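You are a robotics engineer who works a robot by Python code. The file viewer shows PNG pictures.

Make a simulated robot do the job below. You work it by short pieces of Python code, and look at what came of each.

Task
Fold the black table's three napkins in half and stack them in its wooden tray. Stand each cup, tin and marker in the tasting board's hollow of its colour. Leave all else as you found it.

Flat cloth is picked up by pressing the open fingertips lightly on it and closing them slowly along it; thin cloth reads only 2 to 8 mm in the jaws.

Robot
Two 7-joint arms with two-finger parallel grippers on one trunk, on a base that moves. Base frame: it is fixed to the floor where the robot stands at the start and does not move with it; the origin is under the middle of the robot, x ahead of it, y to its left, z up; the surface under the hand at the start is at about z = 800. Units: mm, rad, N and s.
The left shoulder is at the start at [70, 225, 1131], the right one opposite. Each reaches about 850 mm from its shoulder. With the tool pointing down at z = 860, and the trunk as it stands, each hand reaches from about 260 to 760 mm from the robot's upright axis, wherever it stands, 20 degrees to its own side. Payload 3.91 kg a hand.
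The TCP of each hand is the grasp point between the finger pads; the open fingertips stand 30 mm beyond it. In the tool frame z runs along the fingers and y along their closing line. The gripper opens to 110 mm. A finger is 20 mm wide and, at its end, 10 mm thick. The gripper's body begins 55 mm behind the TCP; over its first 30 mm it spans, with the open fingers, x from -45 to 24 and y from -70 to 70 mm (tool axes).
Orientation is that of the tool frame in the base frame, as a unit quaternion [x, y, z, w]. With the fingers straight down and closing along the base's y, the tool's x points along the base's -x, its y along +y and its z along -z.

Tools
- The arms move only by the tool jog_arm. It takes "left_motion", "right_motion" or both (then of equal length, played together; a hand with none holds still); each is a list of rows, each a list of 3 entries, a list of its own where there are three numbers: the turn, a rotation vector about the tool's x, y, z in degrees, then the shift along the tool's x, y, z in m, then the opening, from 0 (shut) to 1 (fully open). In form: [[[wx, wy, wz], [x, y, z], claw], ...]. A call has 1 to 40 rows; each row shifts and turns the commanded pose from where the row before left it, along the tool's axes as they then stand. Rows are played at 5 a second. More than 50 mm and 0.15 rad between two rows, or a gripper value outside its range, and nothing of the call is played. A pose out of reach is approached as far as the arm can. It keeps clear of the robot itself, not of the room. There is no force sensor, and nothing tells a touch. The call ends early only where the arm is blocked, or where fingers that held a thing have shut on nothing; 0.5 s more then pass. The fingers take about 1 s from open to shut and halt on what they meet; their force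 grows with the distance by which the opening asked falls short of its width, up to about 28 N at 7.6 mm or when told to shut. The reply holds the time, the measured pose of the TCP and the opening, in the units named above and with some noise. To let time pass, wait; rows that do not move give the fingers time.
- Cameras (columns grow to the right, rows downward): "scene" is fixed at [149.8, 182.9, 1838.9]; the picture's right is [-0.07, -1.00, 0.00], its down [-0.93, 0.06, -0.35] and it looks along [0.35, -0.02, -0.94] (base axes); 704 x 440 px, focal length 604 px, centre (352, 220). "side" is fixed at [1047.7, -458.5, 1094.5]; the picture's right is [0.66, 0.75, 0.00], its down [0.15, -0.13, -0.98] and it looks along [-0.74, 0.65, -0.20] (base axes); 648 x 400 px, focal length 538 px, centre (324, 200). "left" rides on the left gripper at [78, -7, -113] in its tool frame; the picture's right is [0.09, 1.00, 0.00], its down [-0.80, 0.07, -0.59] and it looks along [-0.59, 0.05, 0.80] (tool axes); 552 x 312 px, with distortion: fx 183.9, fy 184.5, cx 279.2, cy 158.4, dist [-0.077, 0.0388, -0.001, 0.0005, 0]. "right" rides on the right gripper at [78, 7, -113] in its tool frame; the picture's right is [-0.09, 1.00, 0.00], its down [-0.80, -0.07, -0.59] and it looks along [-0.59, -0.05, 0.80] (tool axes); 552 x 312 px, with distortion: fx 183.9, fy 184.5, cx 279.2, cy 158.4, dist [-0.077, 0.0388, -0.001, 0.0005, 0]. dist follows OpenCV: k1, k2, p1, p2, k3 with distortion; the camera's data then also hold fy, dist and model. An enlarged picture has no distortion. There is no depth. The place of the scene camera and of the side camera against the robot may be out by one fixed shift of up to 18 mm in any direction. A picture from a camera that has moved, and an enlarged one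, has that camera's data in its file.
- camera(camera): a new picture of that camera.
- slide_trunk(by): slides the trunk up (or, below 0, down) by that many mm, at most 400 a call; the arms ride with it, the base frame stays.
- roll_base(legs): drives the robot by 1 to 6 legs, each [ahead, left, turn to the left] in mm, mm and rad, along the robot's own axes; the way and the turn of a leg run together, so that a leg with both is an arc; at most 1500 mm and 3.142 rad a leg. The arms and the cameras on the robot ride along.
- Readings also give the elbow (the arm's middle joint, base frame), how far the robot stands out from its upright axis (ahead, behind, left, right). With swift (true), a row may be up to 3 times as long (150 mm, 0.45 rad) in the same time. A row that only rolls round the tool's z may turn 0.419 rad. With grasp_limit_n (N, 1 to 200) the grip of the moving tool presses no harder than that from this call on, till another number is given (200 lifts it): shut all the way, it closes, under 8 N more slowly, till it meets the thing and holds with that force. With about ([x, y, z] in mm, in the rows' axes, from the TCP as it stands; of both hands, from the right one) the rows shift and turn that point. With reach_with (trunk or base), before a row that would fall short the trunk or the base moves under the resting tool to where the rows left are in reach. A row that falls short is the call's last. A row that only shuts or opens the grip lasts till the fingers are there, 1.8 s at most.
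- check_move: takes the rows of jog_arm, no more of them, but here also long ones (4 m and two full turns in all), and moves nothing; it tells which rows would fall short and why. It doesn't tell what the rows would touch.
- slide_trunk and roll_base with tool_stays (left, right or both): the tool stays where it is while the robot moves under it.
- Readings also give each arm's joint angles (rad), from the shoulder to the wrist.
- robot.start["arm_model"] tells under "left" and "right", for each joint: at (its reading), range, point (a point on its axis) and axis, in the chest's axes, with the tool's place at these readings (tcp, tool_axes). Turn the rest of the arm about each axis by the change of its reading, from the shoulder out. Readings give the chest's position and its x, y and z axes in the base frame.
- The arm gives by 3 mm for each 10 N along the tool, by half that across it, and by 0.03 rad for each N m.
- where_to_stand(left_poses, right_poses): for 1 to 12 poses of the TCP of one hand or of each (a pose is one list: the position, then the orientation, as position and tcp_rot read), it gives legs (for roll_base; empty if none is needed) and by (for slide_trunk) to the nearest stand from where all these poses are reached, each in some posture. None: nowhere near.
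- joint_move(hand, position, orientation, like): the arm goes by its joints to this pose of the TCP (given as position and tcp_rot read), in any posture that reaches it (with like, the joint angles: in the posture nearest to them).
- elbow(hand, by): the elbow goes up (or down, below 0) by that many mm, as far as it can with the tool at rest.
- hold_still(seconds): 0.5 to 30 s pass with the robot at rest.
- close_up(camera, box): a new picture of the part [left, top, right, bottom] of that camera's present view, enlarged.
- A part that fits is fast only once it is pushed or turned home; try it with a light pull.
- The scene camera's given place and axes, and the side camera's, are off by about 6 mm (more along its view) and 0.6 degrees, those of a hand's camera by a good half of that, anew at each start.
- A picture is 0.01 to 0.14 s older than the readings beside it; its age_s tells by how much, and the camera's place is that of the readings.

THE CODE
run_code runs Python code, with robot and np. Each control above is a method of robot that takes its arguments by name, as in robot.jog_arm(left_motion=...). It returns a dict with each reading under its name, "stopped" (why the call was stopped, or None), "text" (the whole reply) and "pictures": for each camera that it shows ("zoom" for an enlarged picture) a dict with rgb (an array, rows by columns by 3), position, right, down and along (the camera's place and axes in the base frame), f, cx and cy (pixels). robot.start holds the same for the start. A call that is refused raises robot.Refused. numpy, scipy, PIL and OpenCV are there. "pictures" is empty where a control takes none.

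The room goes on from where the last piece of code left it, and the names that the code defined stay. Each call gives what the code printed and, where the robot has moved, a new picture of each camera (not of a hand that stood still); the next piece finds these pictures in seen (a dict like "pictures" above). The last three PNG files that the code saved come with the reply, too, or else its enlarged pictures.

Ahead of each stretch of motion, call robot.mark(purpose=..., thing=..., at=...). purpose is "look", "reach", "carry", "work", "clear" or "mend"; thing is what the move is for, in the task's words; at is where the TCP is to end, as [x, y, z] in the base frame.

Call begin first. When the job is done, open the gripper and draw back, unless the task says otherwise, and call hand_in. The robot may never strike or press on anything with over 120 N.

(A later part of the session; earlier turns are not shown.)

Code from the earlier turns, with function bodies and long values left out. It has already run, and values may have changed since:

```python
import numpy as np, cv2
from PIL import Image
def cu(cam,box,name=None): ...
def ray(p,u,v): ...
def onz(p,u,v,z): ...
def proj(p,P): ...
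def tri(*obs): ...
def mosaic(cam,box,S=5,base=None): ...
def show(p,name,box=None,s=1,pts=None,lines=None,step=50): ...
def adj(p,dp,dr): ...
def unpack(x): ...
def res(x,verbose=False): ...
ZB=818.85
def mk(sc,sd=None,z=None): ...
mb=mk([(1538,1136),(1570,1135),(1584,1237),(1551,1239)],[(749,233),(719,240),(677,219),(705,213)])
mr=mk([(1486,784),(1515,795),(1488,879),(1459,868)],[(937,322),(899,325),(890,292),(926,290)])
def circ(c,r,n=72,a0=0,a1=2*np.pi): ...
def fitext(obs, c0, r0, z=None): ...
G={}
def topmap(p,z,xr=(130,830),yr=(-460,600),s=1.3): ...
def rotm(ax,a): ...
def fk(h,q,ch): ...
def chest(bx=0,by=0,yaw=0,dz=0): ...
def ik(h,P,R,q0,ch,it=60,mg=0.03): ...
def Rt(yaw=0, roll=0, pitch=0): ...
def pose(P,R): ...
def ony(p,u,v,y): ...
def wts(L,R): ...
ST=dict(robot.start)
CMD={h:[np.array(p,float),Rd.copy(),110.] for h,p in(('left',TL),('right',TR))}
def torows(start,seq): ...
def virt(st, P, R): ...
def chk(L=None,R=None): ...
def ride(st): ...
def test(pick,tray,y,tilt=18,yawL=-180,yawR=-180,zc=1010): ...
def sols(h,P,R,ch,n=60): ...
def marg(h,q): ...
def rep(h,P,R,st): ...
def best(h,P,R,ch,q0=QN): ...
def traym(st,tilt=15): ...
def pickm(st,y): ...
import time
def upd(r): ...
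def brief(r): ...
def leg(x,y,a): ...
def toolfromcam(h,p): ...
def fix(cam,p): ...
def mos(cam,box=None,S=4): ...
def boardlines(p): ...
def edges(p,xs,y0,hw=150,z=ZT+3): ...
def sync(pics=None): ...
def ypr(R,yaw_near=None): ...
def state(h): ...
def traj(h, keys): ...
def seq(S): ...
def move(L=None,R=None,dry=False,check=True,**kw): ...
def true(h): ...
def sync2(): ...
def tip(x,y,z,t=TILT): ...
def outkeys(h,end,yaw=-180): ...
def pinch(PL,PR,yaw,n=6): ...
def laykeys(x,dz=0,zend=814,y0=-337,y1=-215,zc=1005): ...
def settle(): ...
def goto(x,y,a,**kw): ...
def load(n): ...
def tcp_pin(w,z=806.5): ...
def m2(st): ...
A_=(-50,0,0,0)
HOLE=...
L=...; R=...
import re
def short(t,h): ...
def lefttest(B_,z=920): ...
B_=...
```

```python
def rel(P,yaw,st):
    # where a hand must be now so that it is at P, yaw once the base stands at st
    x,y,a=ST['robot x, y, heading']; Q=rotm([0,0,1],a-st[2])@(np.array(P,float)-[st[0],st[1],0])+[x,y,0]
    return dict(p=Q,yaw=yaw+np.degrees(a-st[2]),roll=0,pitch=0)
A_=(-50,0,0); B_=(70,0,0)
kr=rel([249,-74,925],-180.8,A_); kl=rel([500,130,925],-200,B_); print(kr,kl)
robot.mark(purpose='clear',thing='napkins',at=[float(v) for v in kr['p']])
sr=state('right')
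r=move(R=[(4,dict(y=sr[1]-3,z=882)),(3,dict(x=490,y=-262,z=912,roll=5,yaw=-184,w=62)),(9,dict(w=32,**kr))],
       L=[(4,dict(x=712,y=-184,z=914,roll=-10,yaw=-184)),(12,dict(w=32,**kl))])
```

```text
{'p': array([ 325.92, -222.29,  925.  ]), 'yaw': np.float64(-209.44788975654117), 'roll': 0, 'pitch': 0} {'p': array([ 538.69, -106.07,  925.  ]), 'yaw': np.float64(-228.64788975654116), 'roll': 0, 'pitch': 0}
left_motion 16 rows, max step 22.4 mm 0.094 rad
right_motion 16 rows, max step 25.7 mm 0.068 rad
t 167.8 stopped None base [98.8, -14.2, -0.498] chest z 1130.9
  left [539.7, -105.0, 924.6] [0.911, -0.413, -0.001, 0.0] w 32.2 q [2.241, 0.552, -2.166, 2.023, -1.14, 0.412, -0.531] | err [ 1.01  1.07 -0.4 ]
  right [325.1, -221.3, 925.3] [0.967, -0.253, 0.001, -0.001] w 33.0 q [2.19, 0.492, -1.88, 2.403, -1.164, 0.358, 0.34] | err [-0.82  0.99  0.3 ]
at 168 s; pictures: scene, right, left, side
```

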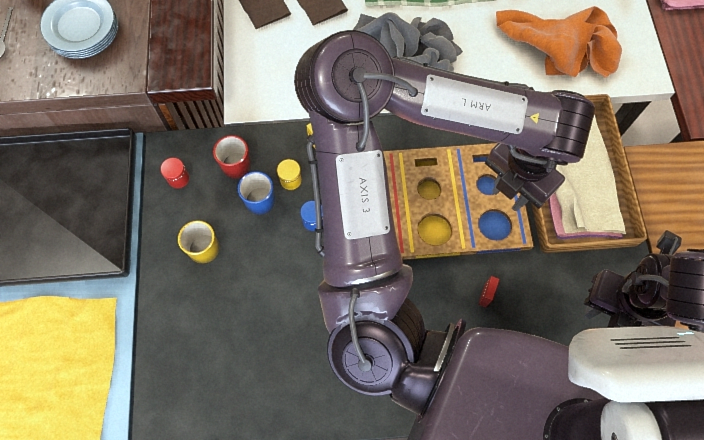

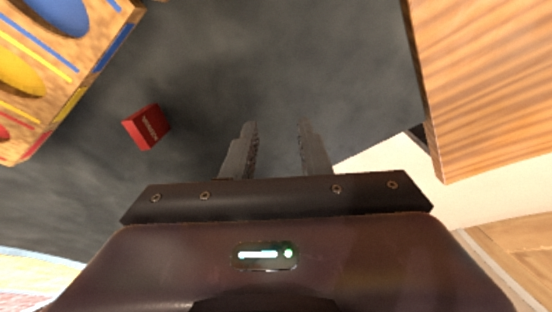

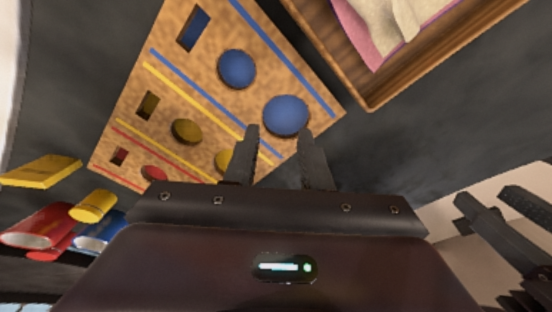

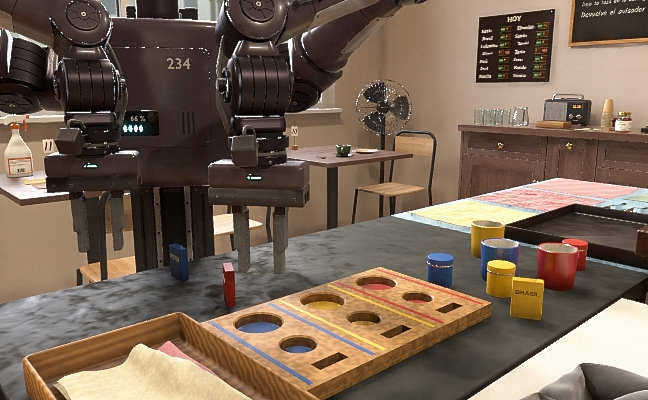

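```python
robot.mark(purpose='reach',thing='blue marker',at=[249,-74,860])
ST['robot x, y, heading']=[99.,-14.,-.5]
r=goto(-50,0,0)
print(state('left'),state('right'))
S5=mos('scene'); Image.fromarray(topmap(S5,812,xr=(440,800),yr=(-400,-130),s=2.5)).save('a.png')
Rm=mos('right',[180,0,400,170],5); show(Rm,'b.png',lines=[proj(Rm,mb[[0,1,2,3,0]])])
D5=mos('side',[0,230,330,400],4); show(D5,'c.png',lines=[proj(D5,m[[0,1,2,3,0]]) for m in(mb,mr)])
```

```text
t 170.1 stopped None base [-53.3, 2.4, -0.007] chest z 1130.9
  left [381.5, 127.9, 925.0] [0.984, -0.179, -0.001, 0.0] w 32.2 q [2.241, 0.552, -2.164, 2.023, -1.14, 0.412, -0.531] | err [1.   0.03 0.14]
  right [246.9, -76.2, 925.7] [1.0, -0.009, 0.001, -0.001] w 33.0 q [2.19, 0.492, -1.878, 2.407, -1.164, 0.358, 0.342] | err [-0.96  0.05  0.58]
[ 380.5   127.87  924.86 -200.55   -0.04   -0.13   32.  ] [ 247.86  -76.25  925.12 -181.05    0.02    0.06   32.  ]
at 170 s; pictures: scene, right, left, side, a.png, b.png, c.png
```

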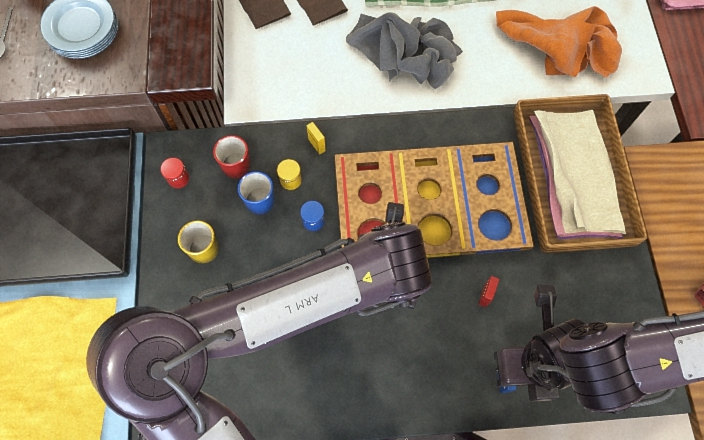

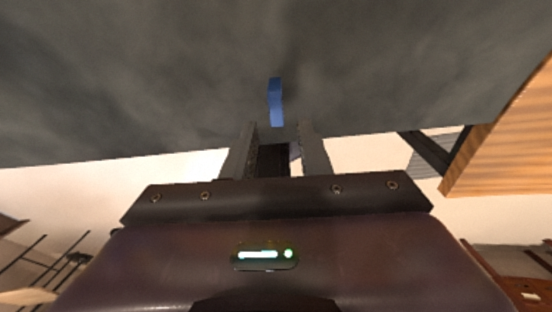

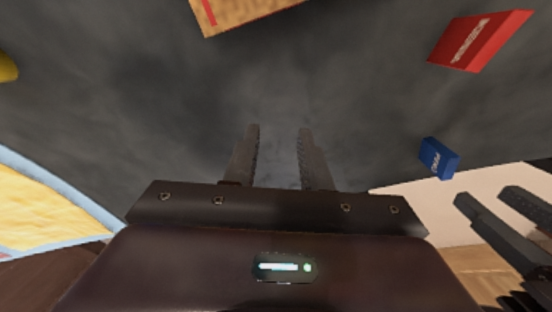

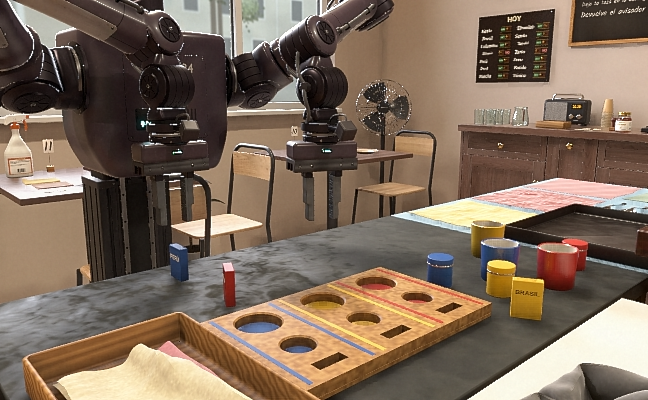

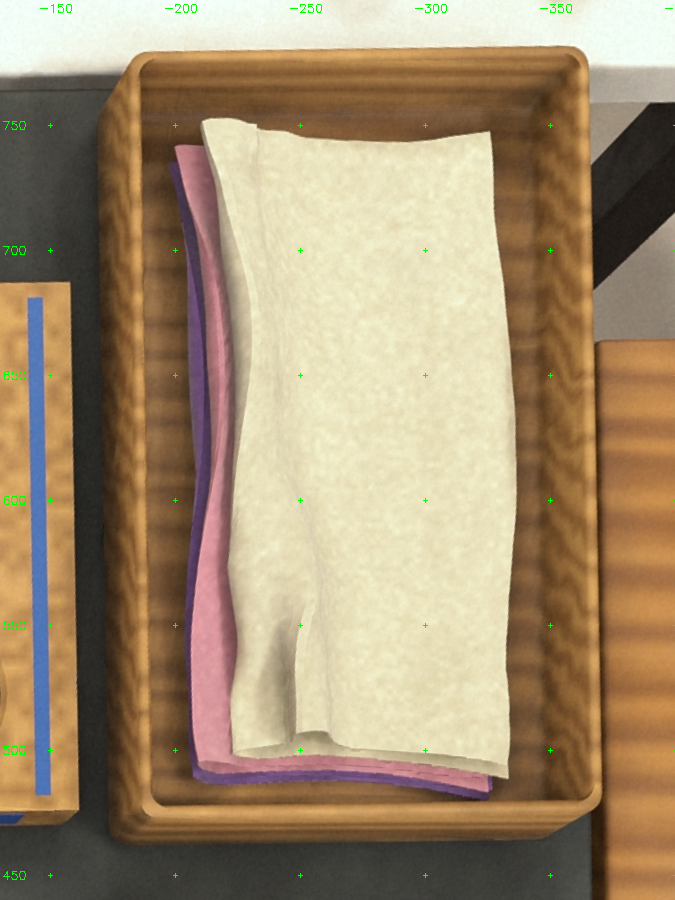

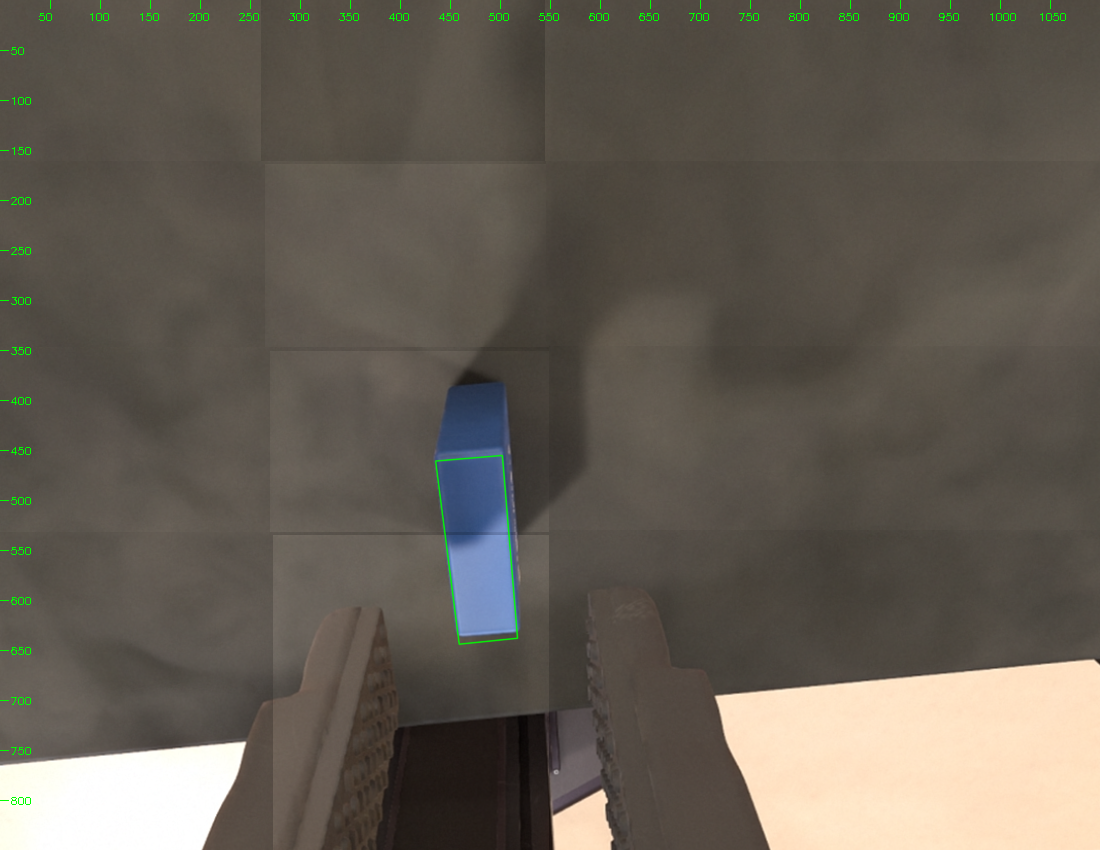

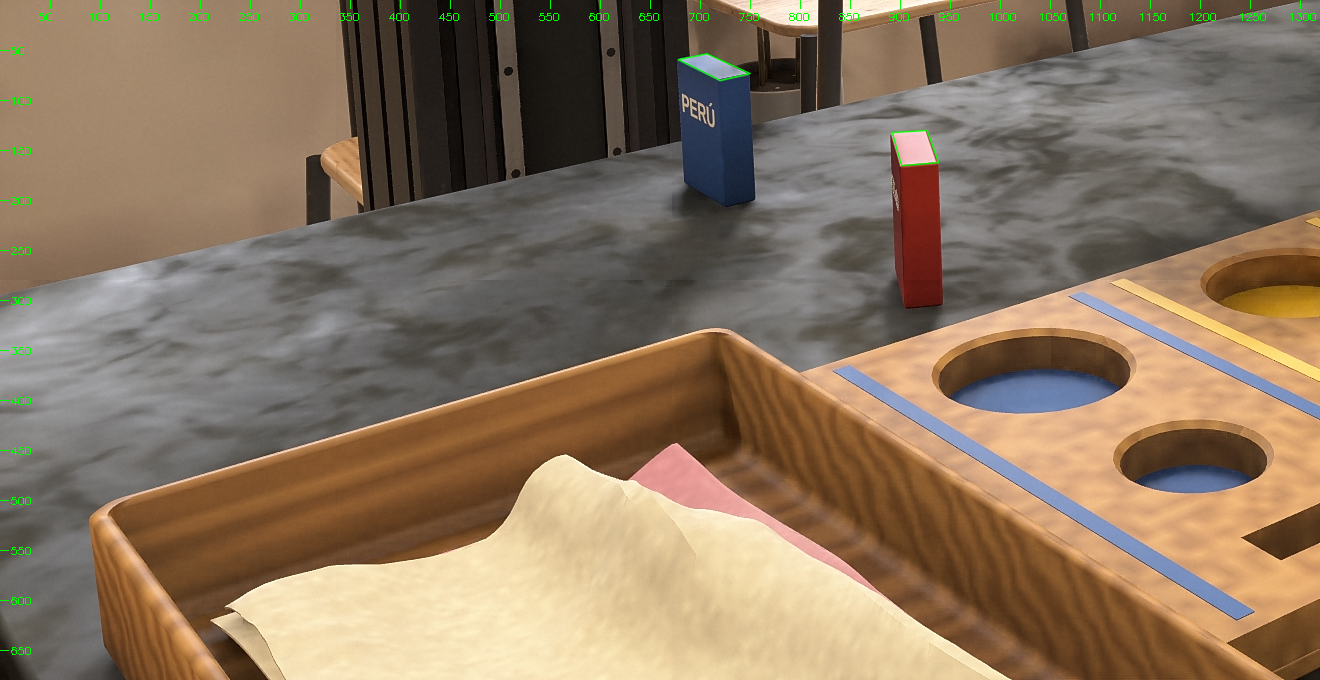

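```python
P=np.array([onz(Rm,*p,854) for p in[(437,452),(504,447),(519,630),(460,635)]]); print(P,P.mean(0),onz(Rm,476.5,384,800.6))
sync2()
c=(P.mean(0)*2+mb.mean(0))/3
r=move(R=[(4,dict(p=[c[0],c[1],888],yaw=-180.8,roll=0,pitch=0)),(5,dict(z=858)),(1,dict(w=0)),(3,{})],grasp_limit_n=14)
t0=true('right'); print(t0,c)
if 9<r['right_gripper_width']<15:
    robot.mark(purpose='carry',thing='blue marker',at=[654,-96,862])
    r=move(R=[(6,dict(z=925))])
```

```text
[[270.51 -67.97 854.  ]
 [270.13 -81.08 854.  ]
 [230.85 -80.51 854.  ]
 [230.95 -67.46 854.  ]] [250.61 -74.25 854.  ] [270.43 -74.51 800.6 ]
right_motion 13 rows, max step 12.3 mm 0.002 rad
t 174.0 stopped None base [-53.4, 2.3, -0.007] chest z 1130.9
  left [382.0, 127.8, 924.6] [0.984, -0.179, -0.001, 0.0] w 32.2 q [2.241, 0.552, -2.166, 2.023, -1.14, 0.412, -0.531] | err [ 1.5  -0.07 -0.26]
  right [249.3, -74.2, 858.7] [1.0, -0.009, 0.001, -0.001] w 13.5 q [2.026, 0.415, -2.009, 2.356, -1.112, 0.124, 0.316] | err [-0.71 -0.14  0.7 ]
(array([250.2 , -74.29, 858.14]), array([179.04,  -0.05,   0.04])) [250.01 -74.06 853.98]
right_motion 6 rows, max step 16.1 mm 0.000 rad
t 175.5 stopped None base [-53.4, 2.3, -0.007] chest z 1130.3
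  left [382.0, 127.8, 924.6] [0.984, -0.179, -0.001, 0.0] w 32.2 q [2.241, 0.552, -2.164, 2.023, -1.14, 0.414, -0.531] | err [ 1.5  -0.07 -0.26]
  right [249.0, -73.8, 925.4] [1.0, -0.008, 0.001, -0.001] w 13.5 q [2.178, 0.485, -1.868, 2.395, -1.176, 0.358, 0.339] | err [-1.01  0.26  0.4 ]
at 176 s; pictures: scene, right, side
```

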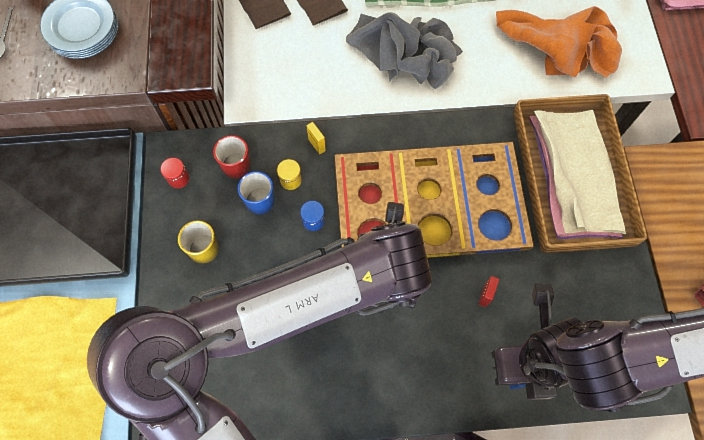

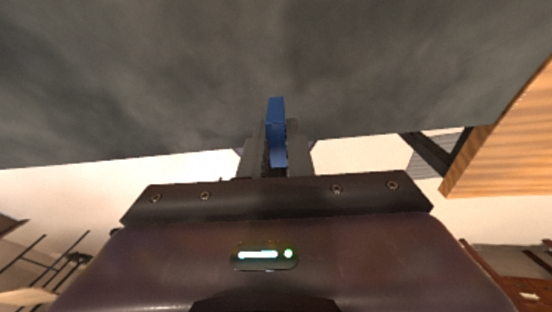

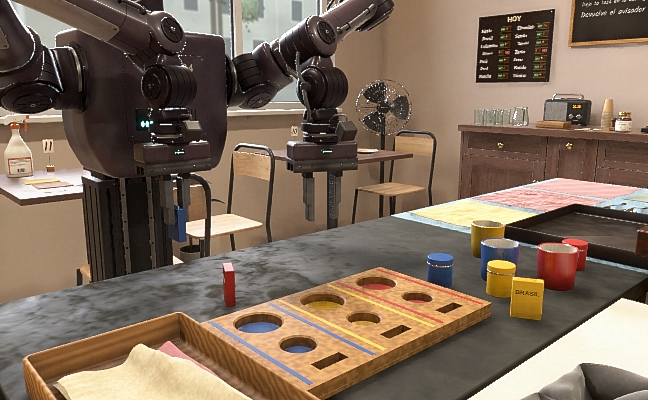

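```python
ST['robot x, y, heading']=[-51.5,1.,-.006]
r=goto(70,0,0)
robot.hold_still if False else None
time.sleep(.8); sync2()
r=move(R=[(3,dict(x=405,y=-77,yaw=-168)),(10,dict(x=632,y=-95,z=912,yaw=-97)),(5,dict(p=[653.9,-96.3,882],yaw=-89.1,roll=0,pitch=0))])
print(true('right'))
SLOT={k:np.array([[*HOLE[k],ZB]])+(rotm([0,0,1],np.radians(.83))@np.array([[7.85,21,0],[7.85,-21,0],[-7.85,-21,0],[-7.85,21,0],[7.85,21,0]]).T).T for k in('rm','ym','bm')}
def markerbox(h,dz=57.5):
    P,R=toolfromcam(h,robot.camera(camera=h)['pictures'][h])
    return P+(R@np.array([[19.7,6.6,dz],[19.7,-6.6,dz],[-19.7,-6.6,dz],[-19.7,6.6,dz],[19.7,6.6,dz]]).T).T
def slotlook(h,k,sbox):
    Mb=markerbox(h); H=mos(h,[235,70,325,150],10); show(H,'a.png',lines=[proj(H,SLOT[k]),proj(H,Mb[:2])])
    Dd=mos('side',sbox,10); show(Dd,'b.png',lines=[proj(Dd,SLOT[k]),proj(Dd,Mb)]); return H,Dd
H,Dd=slotlook('right','bm',[285,325,375,385])
```

```text
t 176.8 stopped None base [73.3, -1.6, -0.0] chest z 1130.3
  left [506.4, 130.1, 923.4] [0.984, -0.175, -0.003, 0.0] w 32.2 q [2.244, 0.555, -2.162, 2.032, -1.141, 0.412, -0.525] | err [1.13 0.14 0.  ]
  right [374.9, -73.3, 924.9] [1.0, -0.005, -0.001, -0.001] w 13.5 q [2.182, 0.489, -1.862, 2.403, -1.176, 0.358, 0.346] | err [-0.85  0.23  0.49]
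right_motion 18 rows, max step 29.3 mm 0.154 rad
Traceback (most recent call last):
  File "code72", line 6, in <module>
    r=move(R=[(3,dict(x=405,y=-77,yaw=-168)),(10,dict(x=632,y=-95,z=912,yaw=-97)),(5,dict(p=[653.9,-96.3,882],yaw=-89.1,roll=0,pitch=0))])
  File "code21", line 46, in move
    r=upd(robot.jog_arm(**rows,**kw))
          ~~~~~~~~~~~~~^^^^^^^^^^^^^
Refused: row 7 steps farther than a row can; nothing moved
at 177 s; pictures: scene, right, left, side
```

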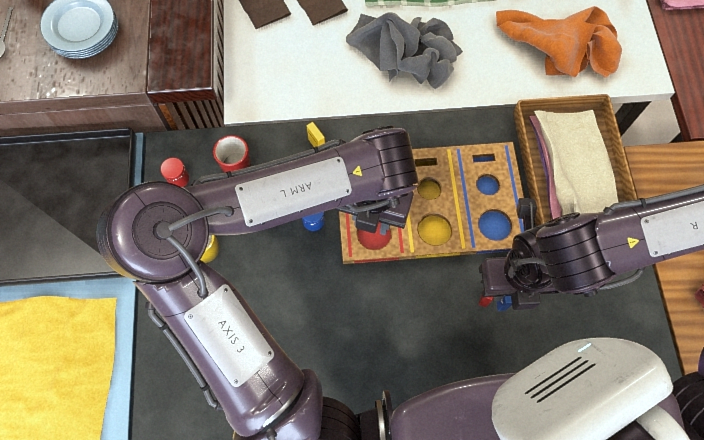

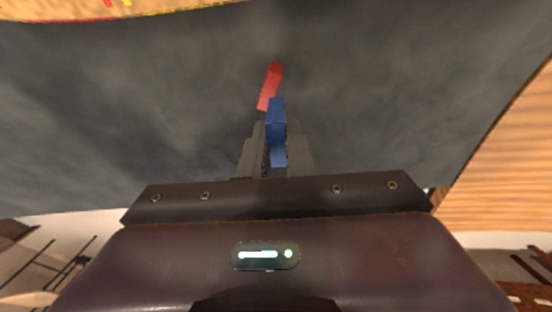

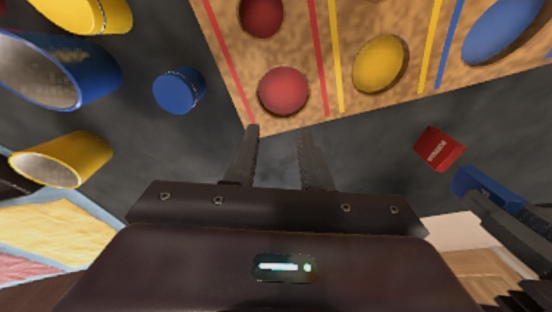

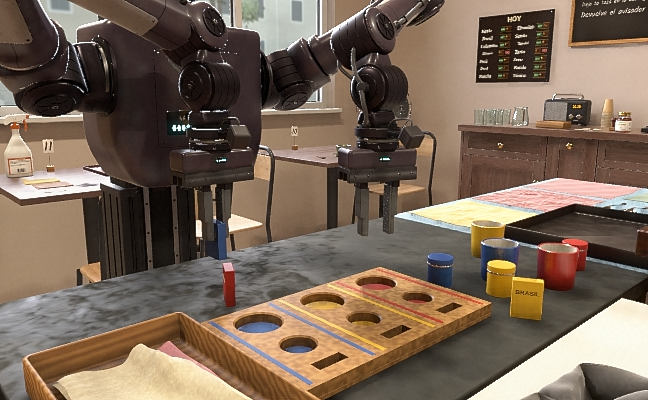

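```python
sync2()
r=move(R=[(3,dict(x=402,y=-77,yaw=-168)),(11,dict(x=632,y=-95,z=912,yaw=-97)),(5,dict(p=[653.9,-96.3,882],yaw=-89.1,roll=0,pitch=0))])
print(true('right'))
SLOT={k:np.array([[*HOLE[k],ZB]])+(rotm([0,0,1],np.radians(.83))@np.array([[7.85,21,0],[7.85,-21,0],[-7.85,-21,0],[-7.85,21,0],[7.85,21,0]]).T).T for k in('rm','ym','bm')}
def markerbox(h,dz=57.5):
    P,R=toolfromcam(h,robot.camera(camera=h)['pictures'][h])
    return P+(R@np.array([[19.7,6.6,dz],[19.7,-6.6,dz],[-19.7,-6.6,dz],[-19.7,6.6,dz],[19.7,6.6,dz]]).T).T
def slotlook(h,k,sbox):
    Mb=markerbox(h); H=mos(h,[235,70,325,150],10); show(H,'a.png',lines=[proj(H,SLOT[k]),proj(H,Mb[:2])])
    Dd=mos('side',sbox,10); show(Dd,'b.png',lines=[proj(Dd,SLOT[k]),proj(Dd,Mb)]); return H,Dd
H,Dd=slotlook('right','bm',[285,325,375,385])
```

```text
right_motion 19 rows, max step 26.9 mm 0.139 rad
t 181.1 stopped None base [73.1, -1.6, -0.0] chest z 1129.5
  left [504.3, 130.2, 924.6] [0.985, -0.175, -0.001, 0.0] w 32.2 q [2.244, 0.553, -2.162, 2.026, -1.141, 0.414, -0.529] | err [-0.97  0.24  1.2 ]
  right [651.1, -96.2, 883.7] [0.702, 0.712, 0.002, 0.002] w 13.5 q [1.997, 0.197, -2.244, 1.318, -1.094, 0.534, -2.044] | err [-2.8  0.1  1.7]
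(array([651.73, -95.74, 883.16]), array([-89.21,  -0.08,   0.48]))
at 181 s; pictures: scene, right, side, a.png, b.png
```

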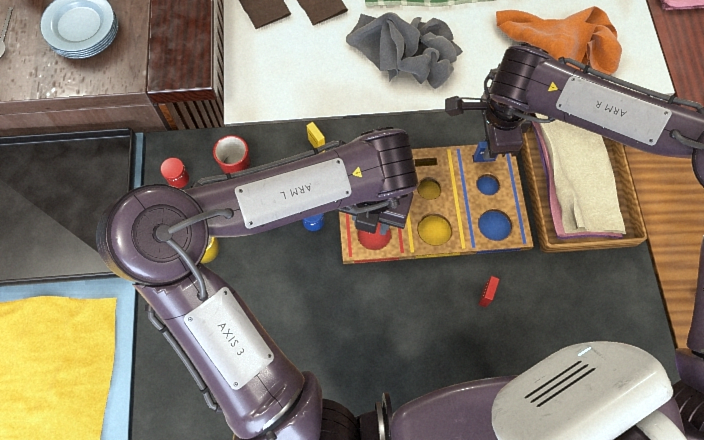

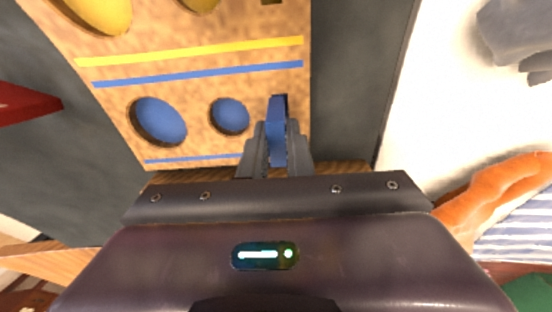

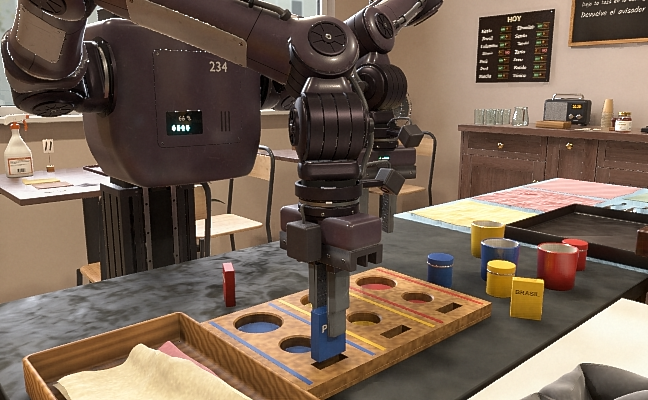

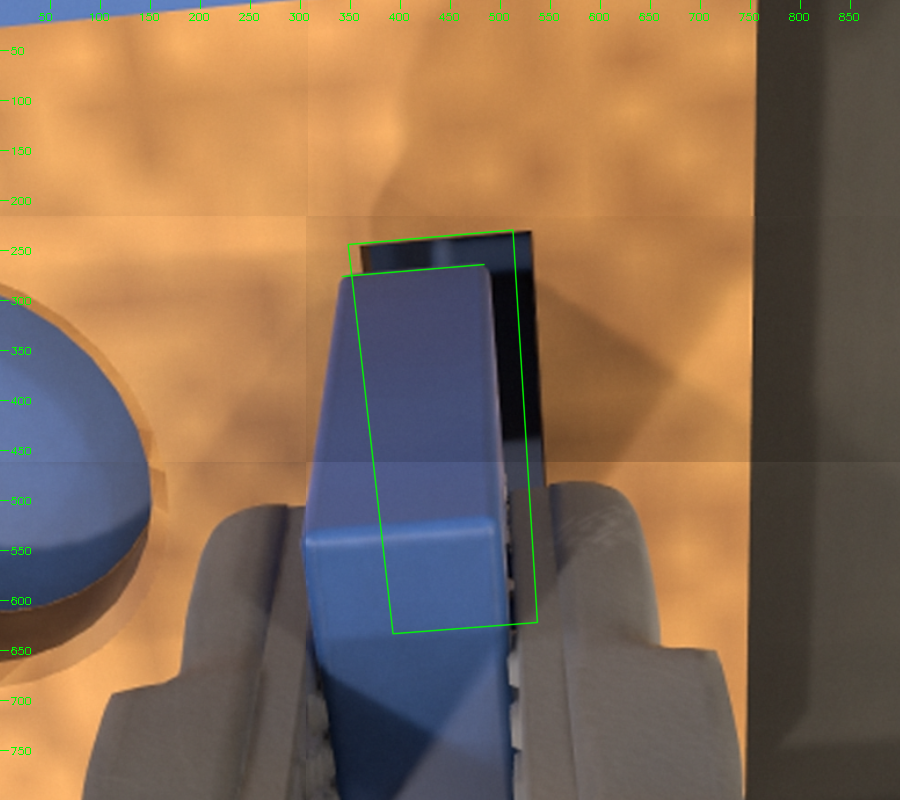

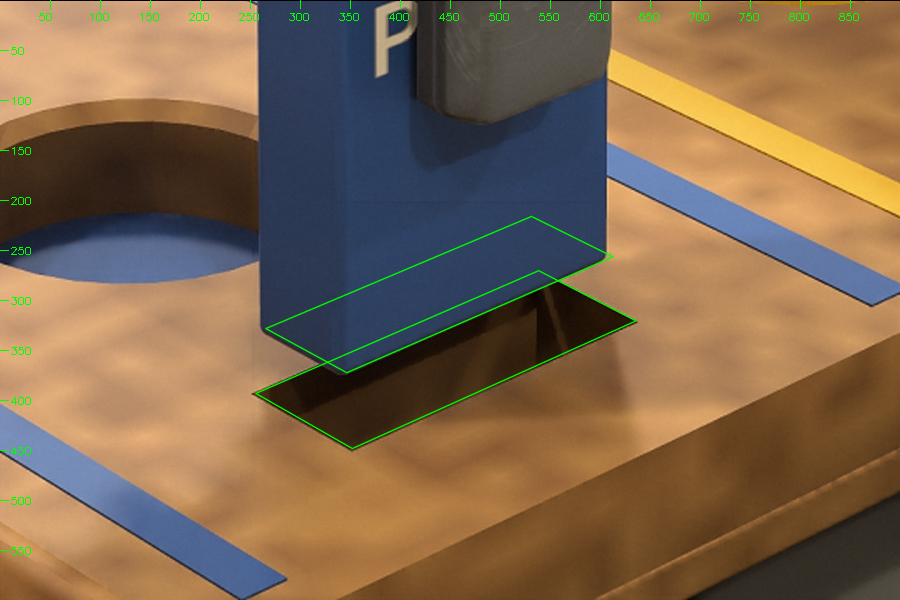

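```python
s=state('right')
r=move(R=[(3,dict(x=s[0]+3.4,y=s[1]-.5,z=s[2]-4.5,pitch=-.45,yaw=s[3]+.1))])
print(true('right'))
H,Dd=slotlook('right','bm',[285,325,375,385])
```

```text
right_motion 3 rows, max step 2.7 mm 0.004 rad
t 182.0 stopped None base [73.1, -1.6, -0.0] chest z 1129.5
  left [504.4, 130.2, 924.5] [0.985, -0.175, -0.001, 0.0] w 32.2 q [2.244, 0.553, -2.162, 2.026, -1.141, 0.414, -0.529] | err [-0.87  0.24  1.1 ]
  right [654.9, -96.1, 879.0] [0.702, 0.712, -0.001, -0.001] w 13.5 q [1.981, 0.18, -2.255, 1.283, -1.091, 0.552, -2.058] | err [-2.4  0.7  1.5]
(array([655.42, -95.61, 878.5 ]), array([-89.24,  -0.06,  -0.11]))
at 182 s; pictures: scene, right, side, a.png, b.png
```

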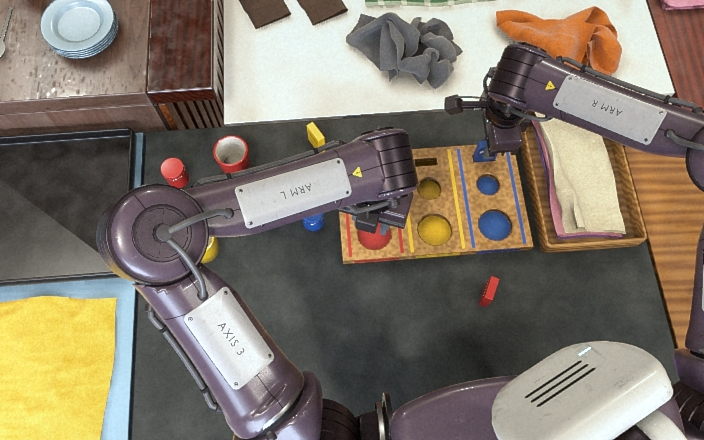

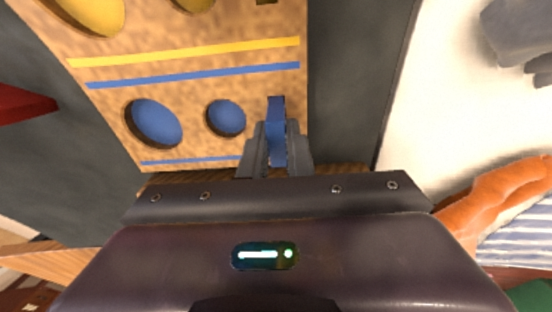

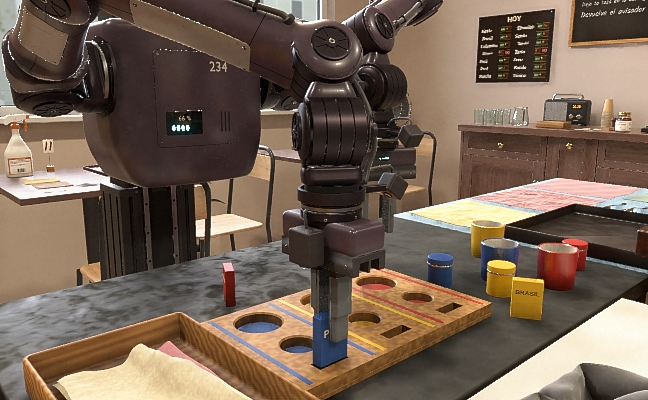

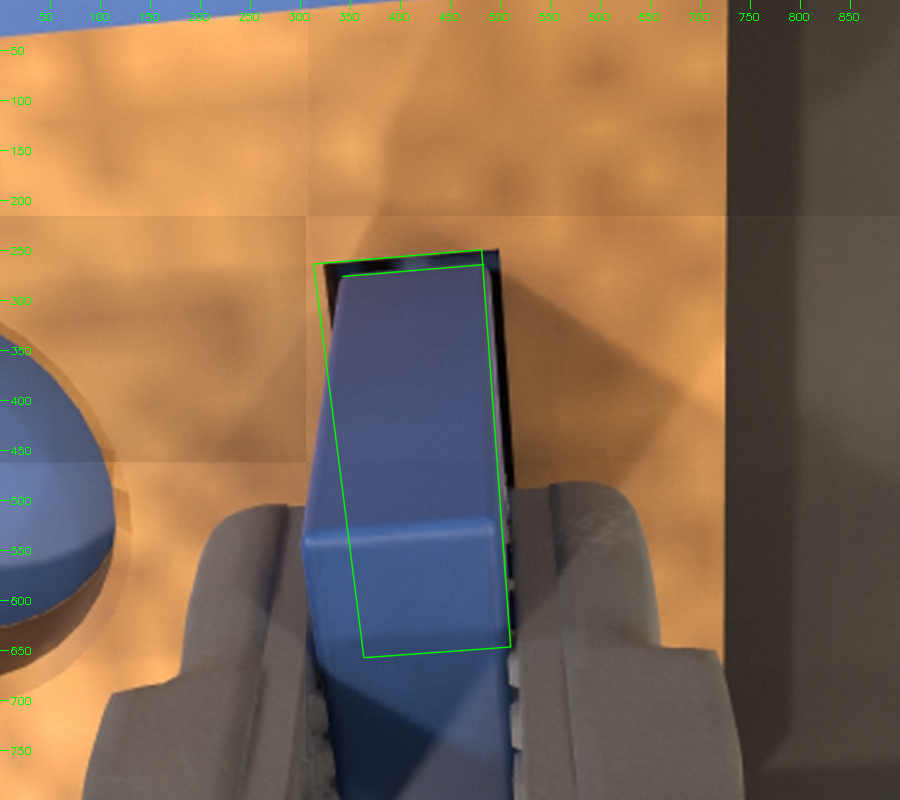

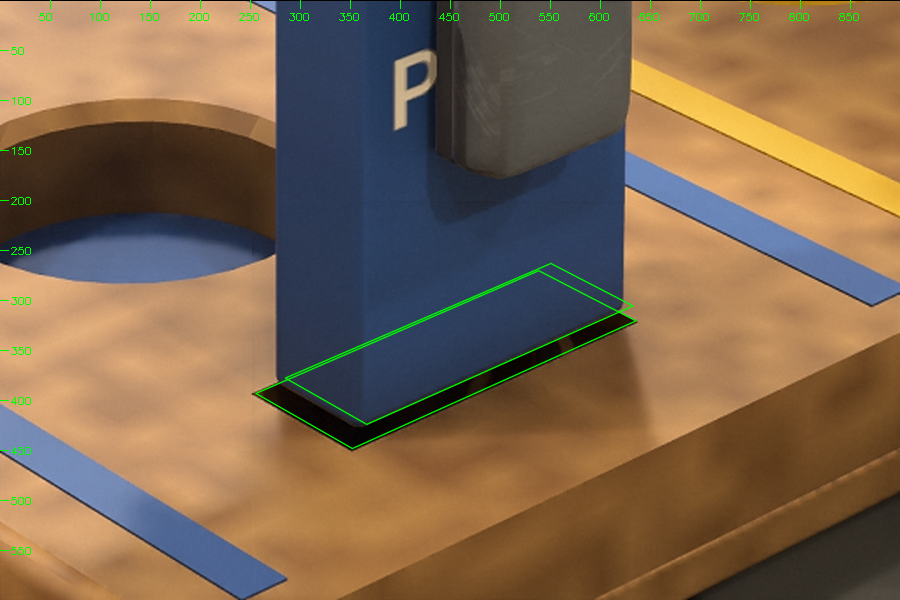

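```python
s=state('right')
r=move(R=[(2,dict(y=s[1]-.6,z=s[2]-2)),(5,dict(z=s[2]-16.2))])
print(true('right'))
H,Dd=slotlook('right','bm',[285,325,375,385])
```

```text
right_motion 7 rows, max step 3.9 mm 0.000 rad
t 183.7 stopped None base [73.1, -1.6, -0.0] chest z 1131.3
  left [504.2, 130.3, 924.6] [0.985, -0.175, -0.001, 0.0] w 32.2 q [2.241, 0.553, -2.164, 2.026, -1.14, 0.41, -0.527] | err [-1.07  0.34  1.2 ]
  right [654.7, -96.7, 864.2] [0.702, 0.712, 0.0, 0.0] w 13.5 q [1.916, 0.199, -2.201, 1.264, -1.127, 0.483, -2.091] | err [-2.6  0.7  2.9]
(array([655.41, -96.37, 863.81]), array([-89.19,  -0.09,   0.11]))
at 184 s; pictures: scene, right, side, a.png, b.png
```

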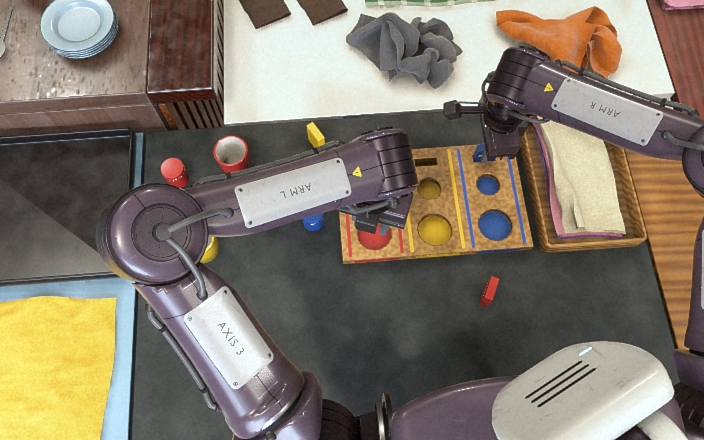

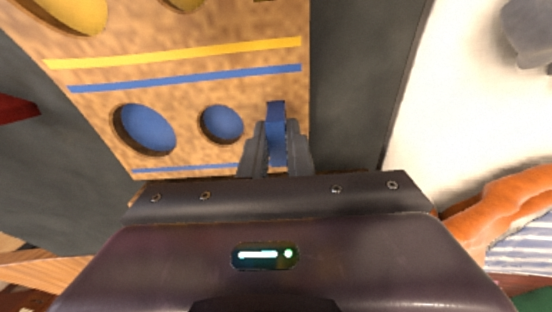

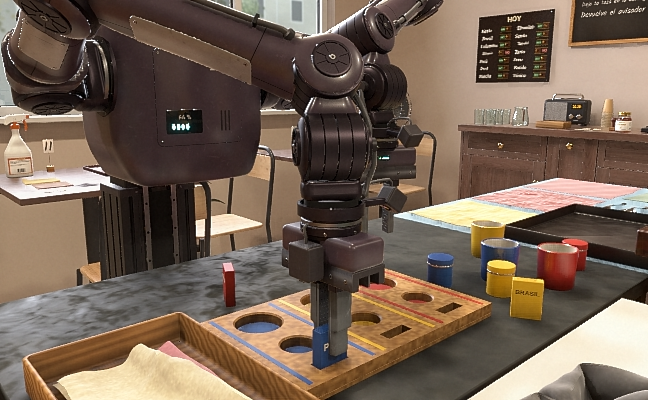

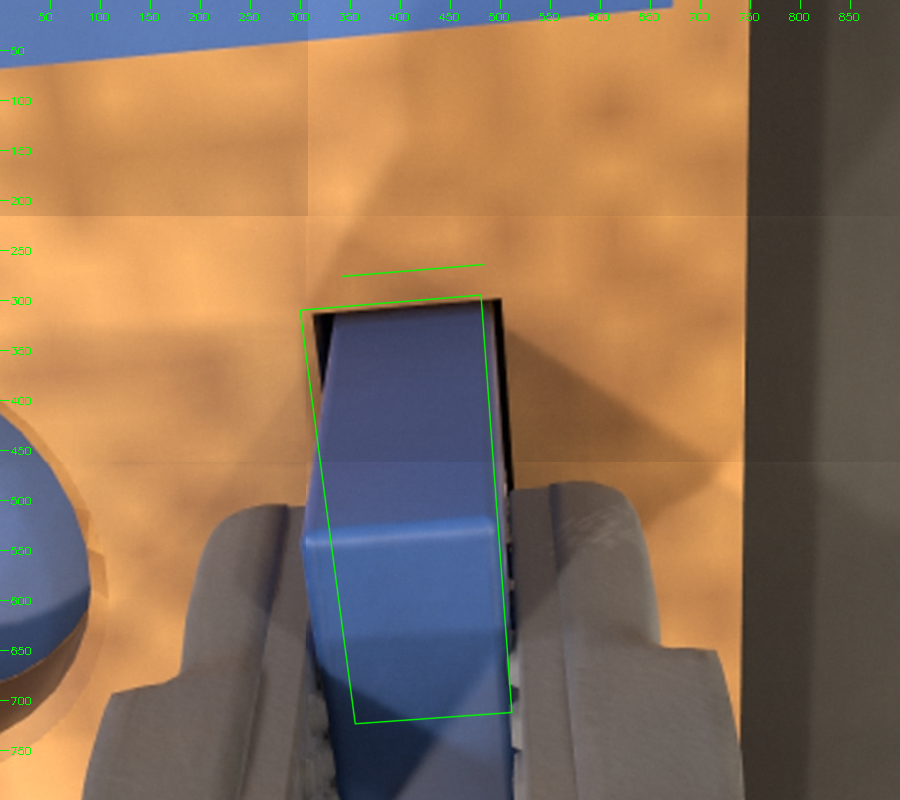

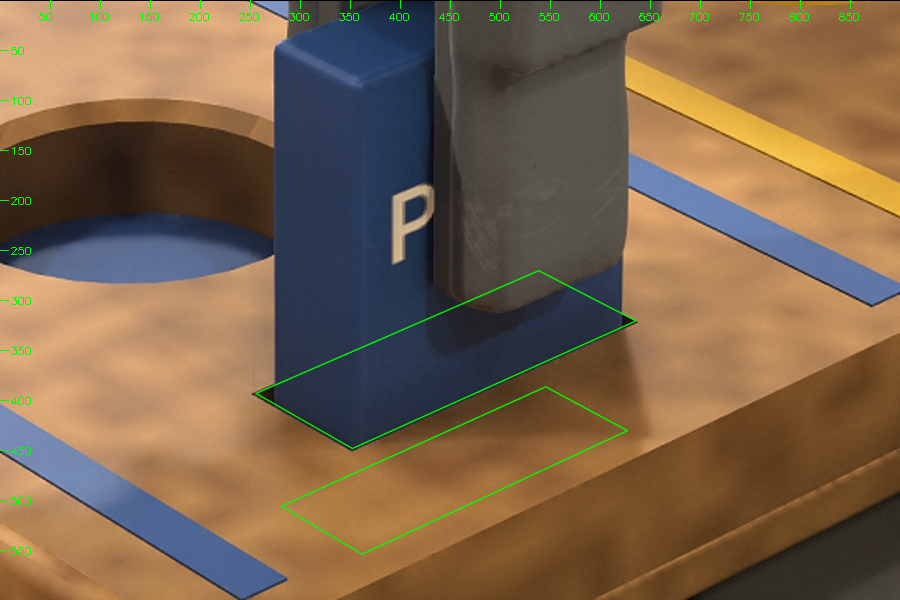

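```python
def sync1(h):
    P,R=toolfromcam(h,robot.camera(camera=h)['pictures'][h]); CMD[h][0]=P; CMD[h][1]=R
sync1('left')
robot.mark(purpose='reach',thing='red marker',at=[395,-66,858])
r=move(R=[(1,dict(w=28)),(3,{}),(4,dict(z=905)),(3,dict(x=640,y=-130,z=925,yaw=-101)),(9,dict(p=[560,-300,935],yaw=-150,pitch=0))],
       L=[(7,{}),(9,dict(x=399,y=-58,z=915,yaw=-205)),(4,dict(p=[395.3,-65.8,895],yaw=-205.6,roll=0,pitch=0))])
print(true('left'))
Lm=mos('left',[220,40,340,160],8); show(Lm,'a.png',lines=[proj(Lm,mr[[0,1,2,3,0]])])
```

```text
left_motion 20 rows, max step 34.9 mm 0.013 rad
right_motion 20 rows, max step 28.2 mm 0.127 rad
t 189.2 stopped None base [73.1, -1.6, -0.0] chest z 1130.6
  left [397.3, -64.8, 893.5] [0.975, -0.222, 0.0, -0.004] w 32.2 q [2.084, -0.007, -1.88, 1.967, -1.093, 0.354, -0.038] | err [ 2.   1.  -1.5]
  right [557.2, -299.7, 935.4] [0.966, 0.26, 0.003, -0.001] w 28.5 q [2.231, 0.904, -2.225, 1.789, -1.372, 0.351, -1.307] | err [-2.8  0.3  0.4]
(array([396.24, -64.77, 893.39]), array([154.3 ,   0.28,   0.04]))
at 189 s; pictures: scene, right, left, side, a.png
```

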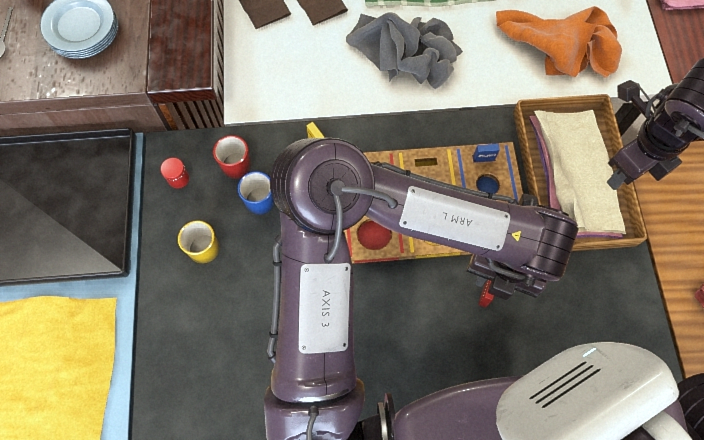

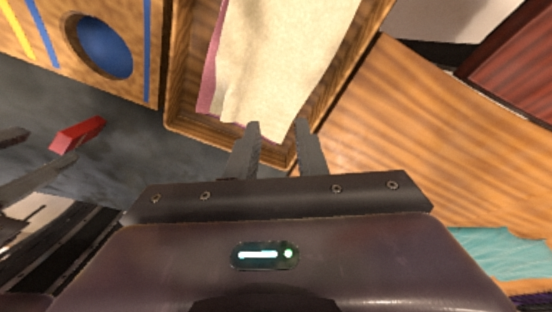

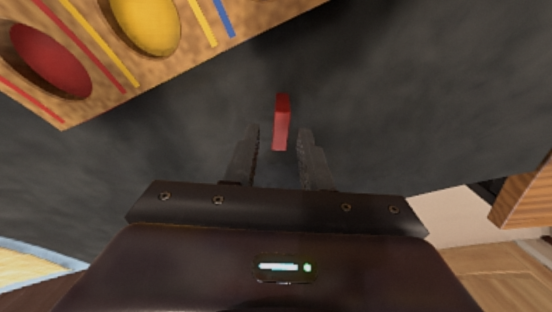

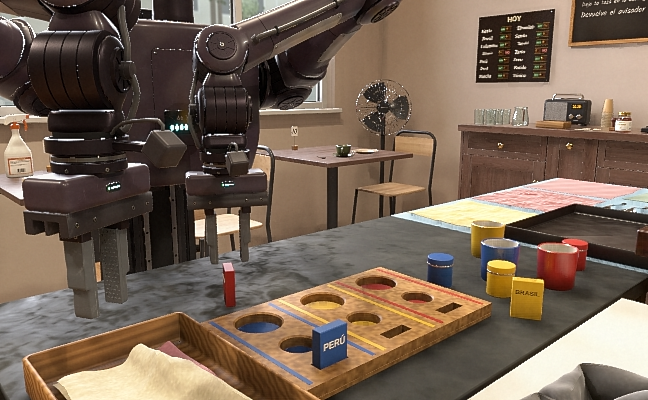

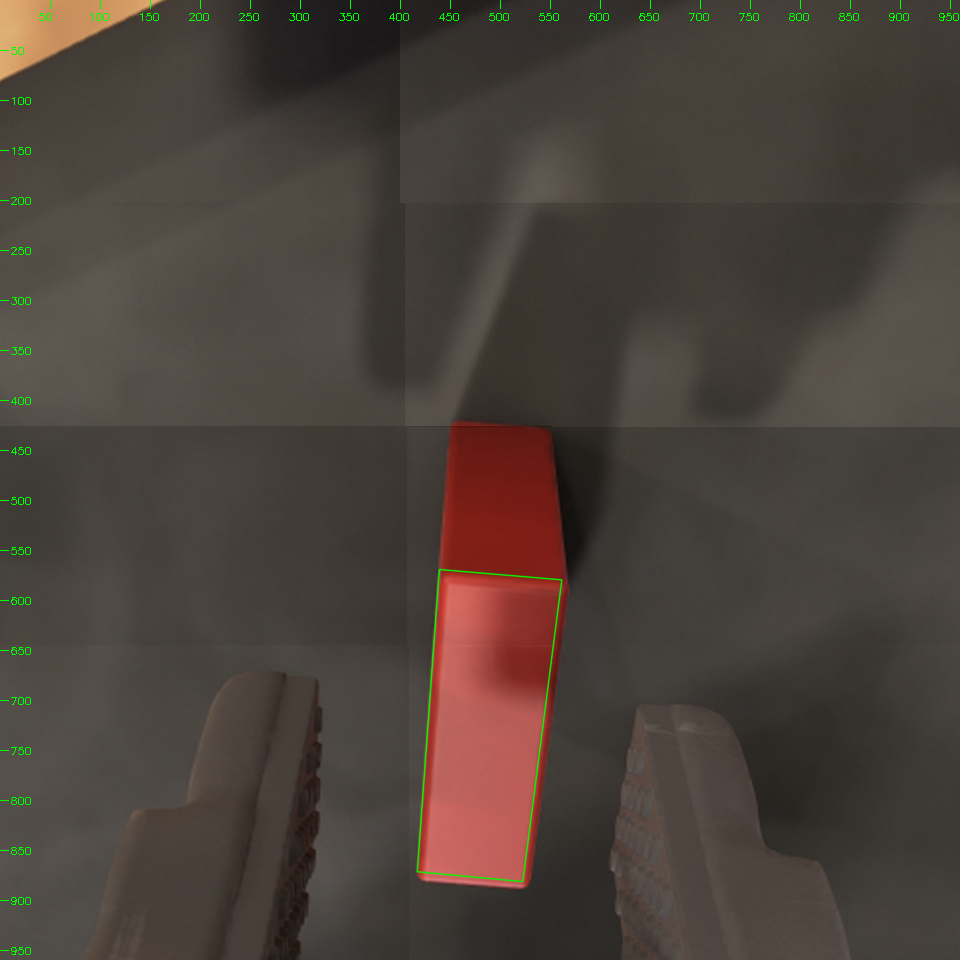

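```python
P=np.array([onz(Lm,*p,854) for p in[(440,573),(569,584),(530,889),(417,879)]]); L_=(P[0]-P[3])+(P[1]-P[2]); print(P.mean(0),mr.mean(0),np.degrees(np.arctan2(L_[1],L_[0])))
c=(P.mean(0)*2+mr.mean(0))/3; sync1('left')
r=move(L=[(2,dict(p=[c[0],c[1],884],yaw=-205.6,roll=0,pitch=0)),(4,dict(z=858)),(1,dict(w=0)),(3,{})],grasp_limit_n=14)
print(true('left'),c)
if 9<r['left_gripper_width']<15:
    robot.mark(purpose='carry',thing='red marker',at=[651,124,864])
    r=move(L=[(4,dict(x=400,y=-62,z=890,yaw=-208)),(10,dict(x=635,y=112,z=900,yaw=-265)),(5,dict(p=[650.8,124.2,880.5],yaw=-269.1))])
    print(true('left')); H,Dd=slotlook('left','rm',[405,275,495,335])
```

```text
[393.96 -65.81 854.  ] [394.9  -65.65 854.02] -25.47684360887344
left_motion 10 rows, max step 8.6 mm 0.003 rad
t 192.6 stopped None base [73.1, -1.6, -0.0] chest z 1130.0
  left [395.3, -65.9, 858.6] [0.975, -0.222, -0.002, 0.003] w 13.5 q [2.025, -0.035, -1.946, 1.957, -1.037, 0.278, -0.037] | err [ 1.02 -0.14  0.6 ]
  right [557.1, -299.9, 935.5] [0.966, 0.26, 0.003, -0.001] w 28.5 q [2.232, 0.904, -2.225, 1.789, -1.374, 0.353, -1.307] | err [-2.9  0.1  0.5]
(array([394.23, -65.95, 858.61]), array([154.3 ,  -0.37,  -0.37])) [394.28 -65.76 854.01]
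left_motion 19 rows, max step 41.2 mm 0.138 rad
t 196.7 stopped None base [73.1, -1.6, -0.0] chest z 1129.4
  left [651.4, 124.8, 880.2] [0.714, -0.7, -0.001, -0.001] w 13.5 q [1.976, 0.283, -2.218, 1.335, -1.138, 0.492, -2.086] | err [ 0.6  0.6 -0.3]
  right [557.5, -299.7, 935.8] [0.966, 0.26, 0.002, -0.002] w 28.5 q [2.234, 0.908, -2.225, 1.791, -1.375, 0.353, -1.309] | err [-2.5  0.3  0.8]
(array([650.27, 124.9 , 880.02]), array([91.14,  0.08, -0.09]))
at 197 s; pictures: scene, left, side, a.png, b.png
```

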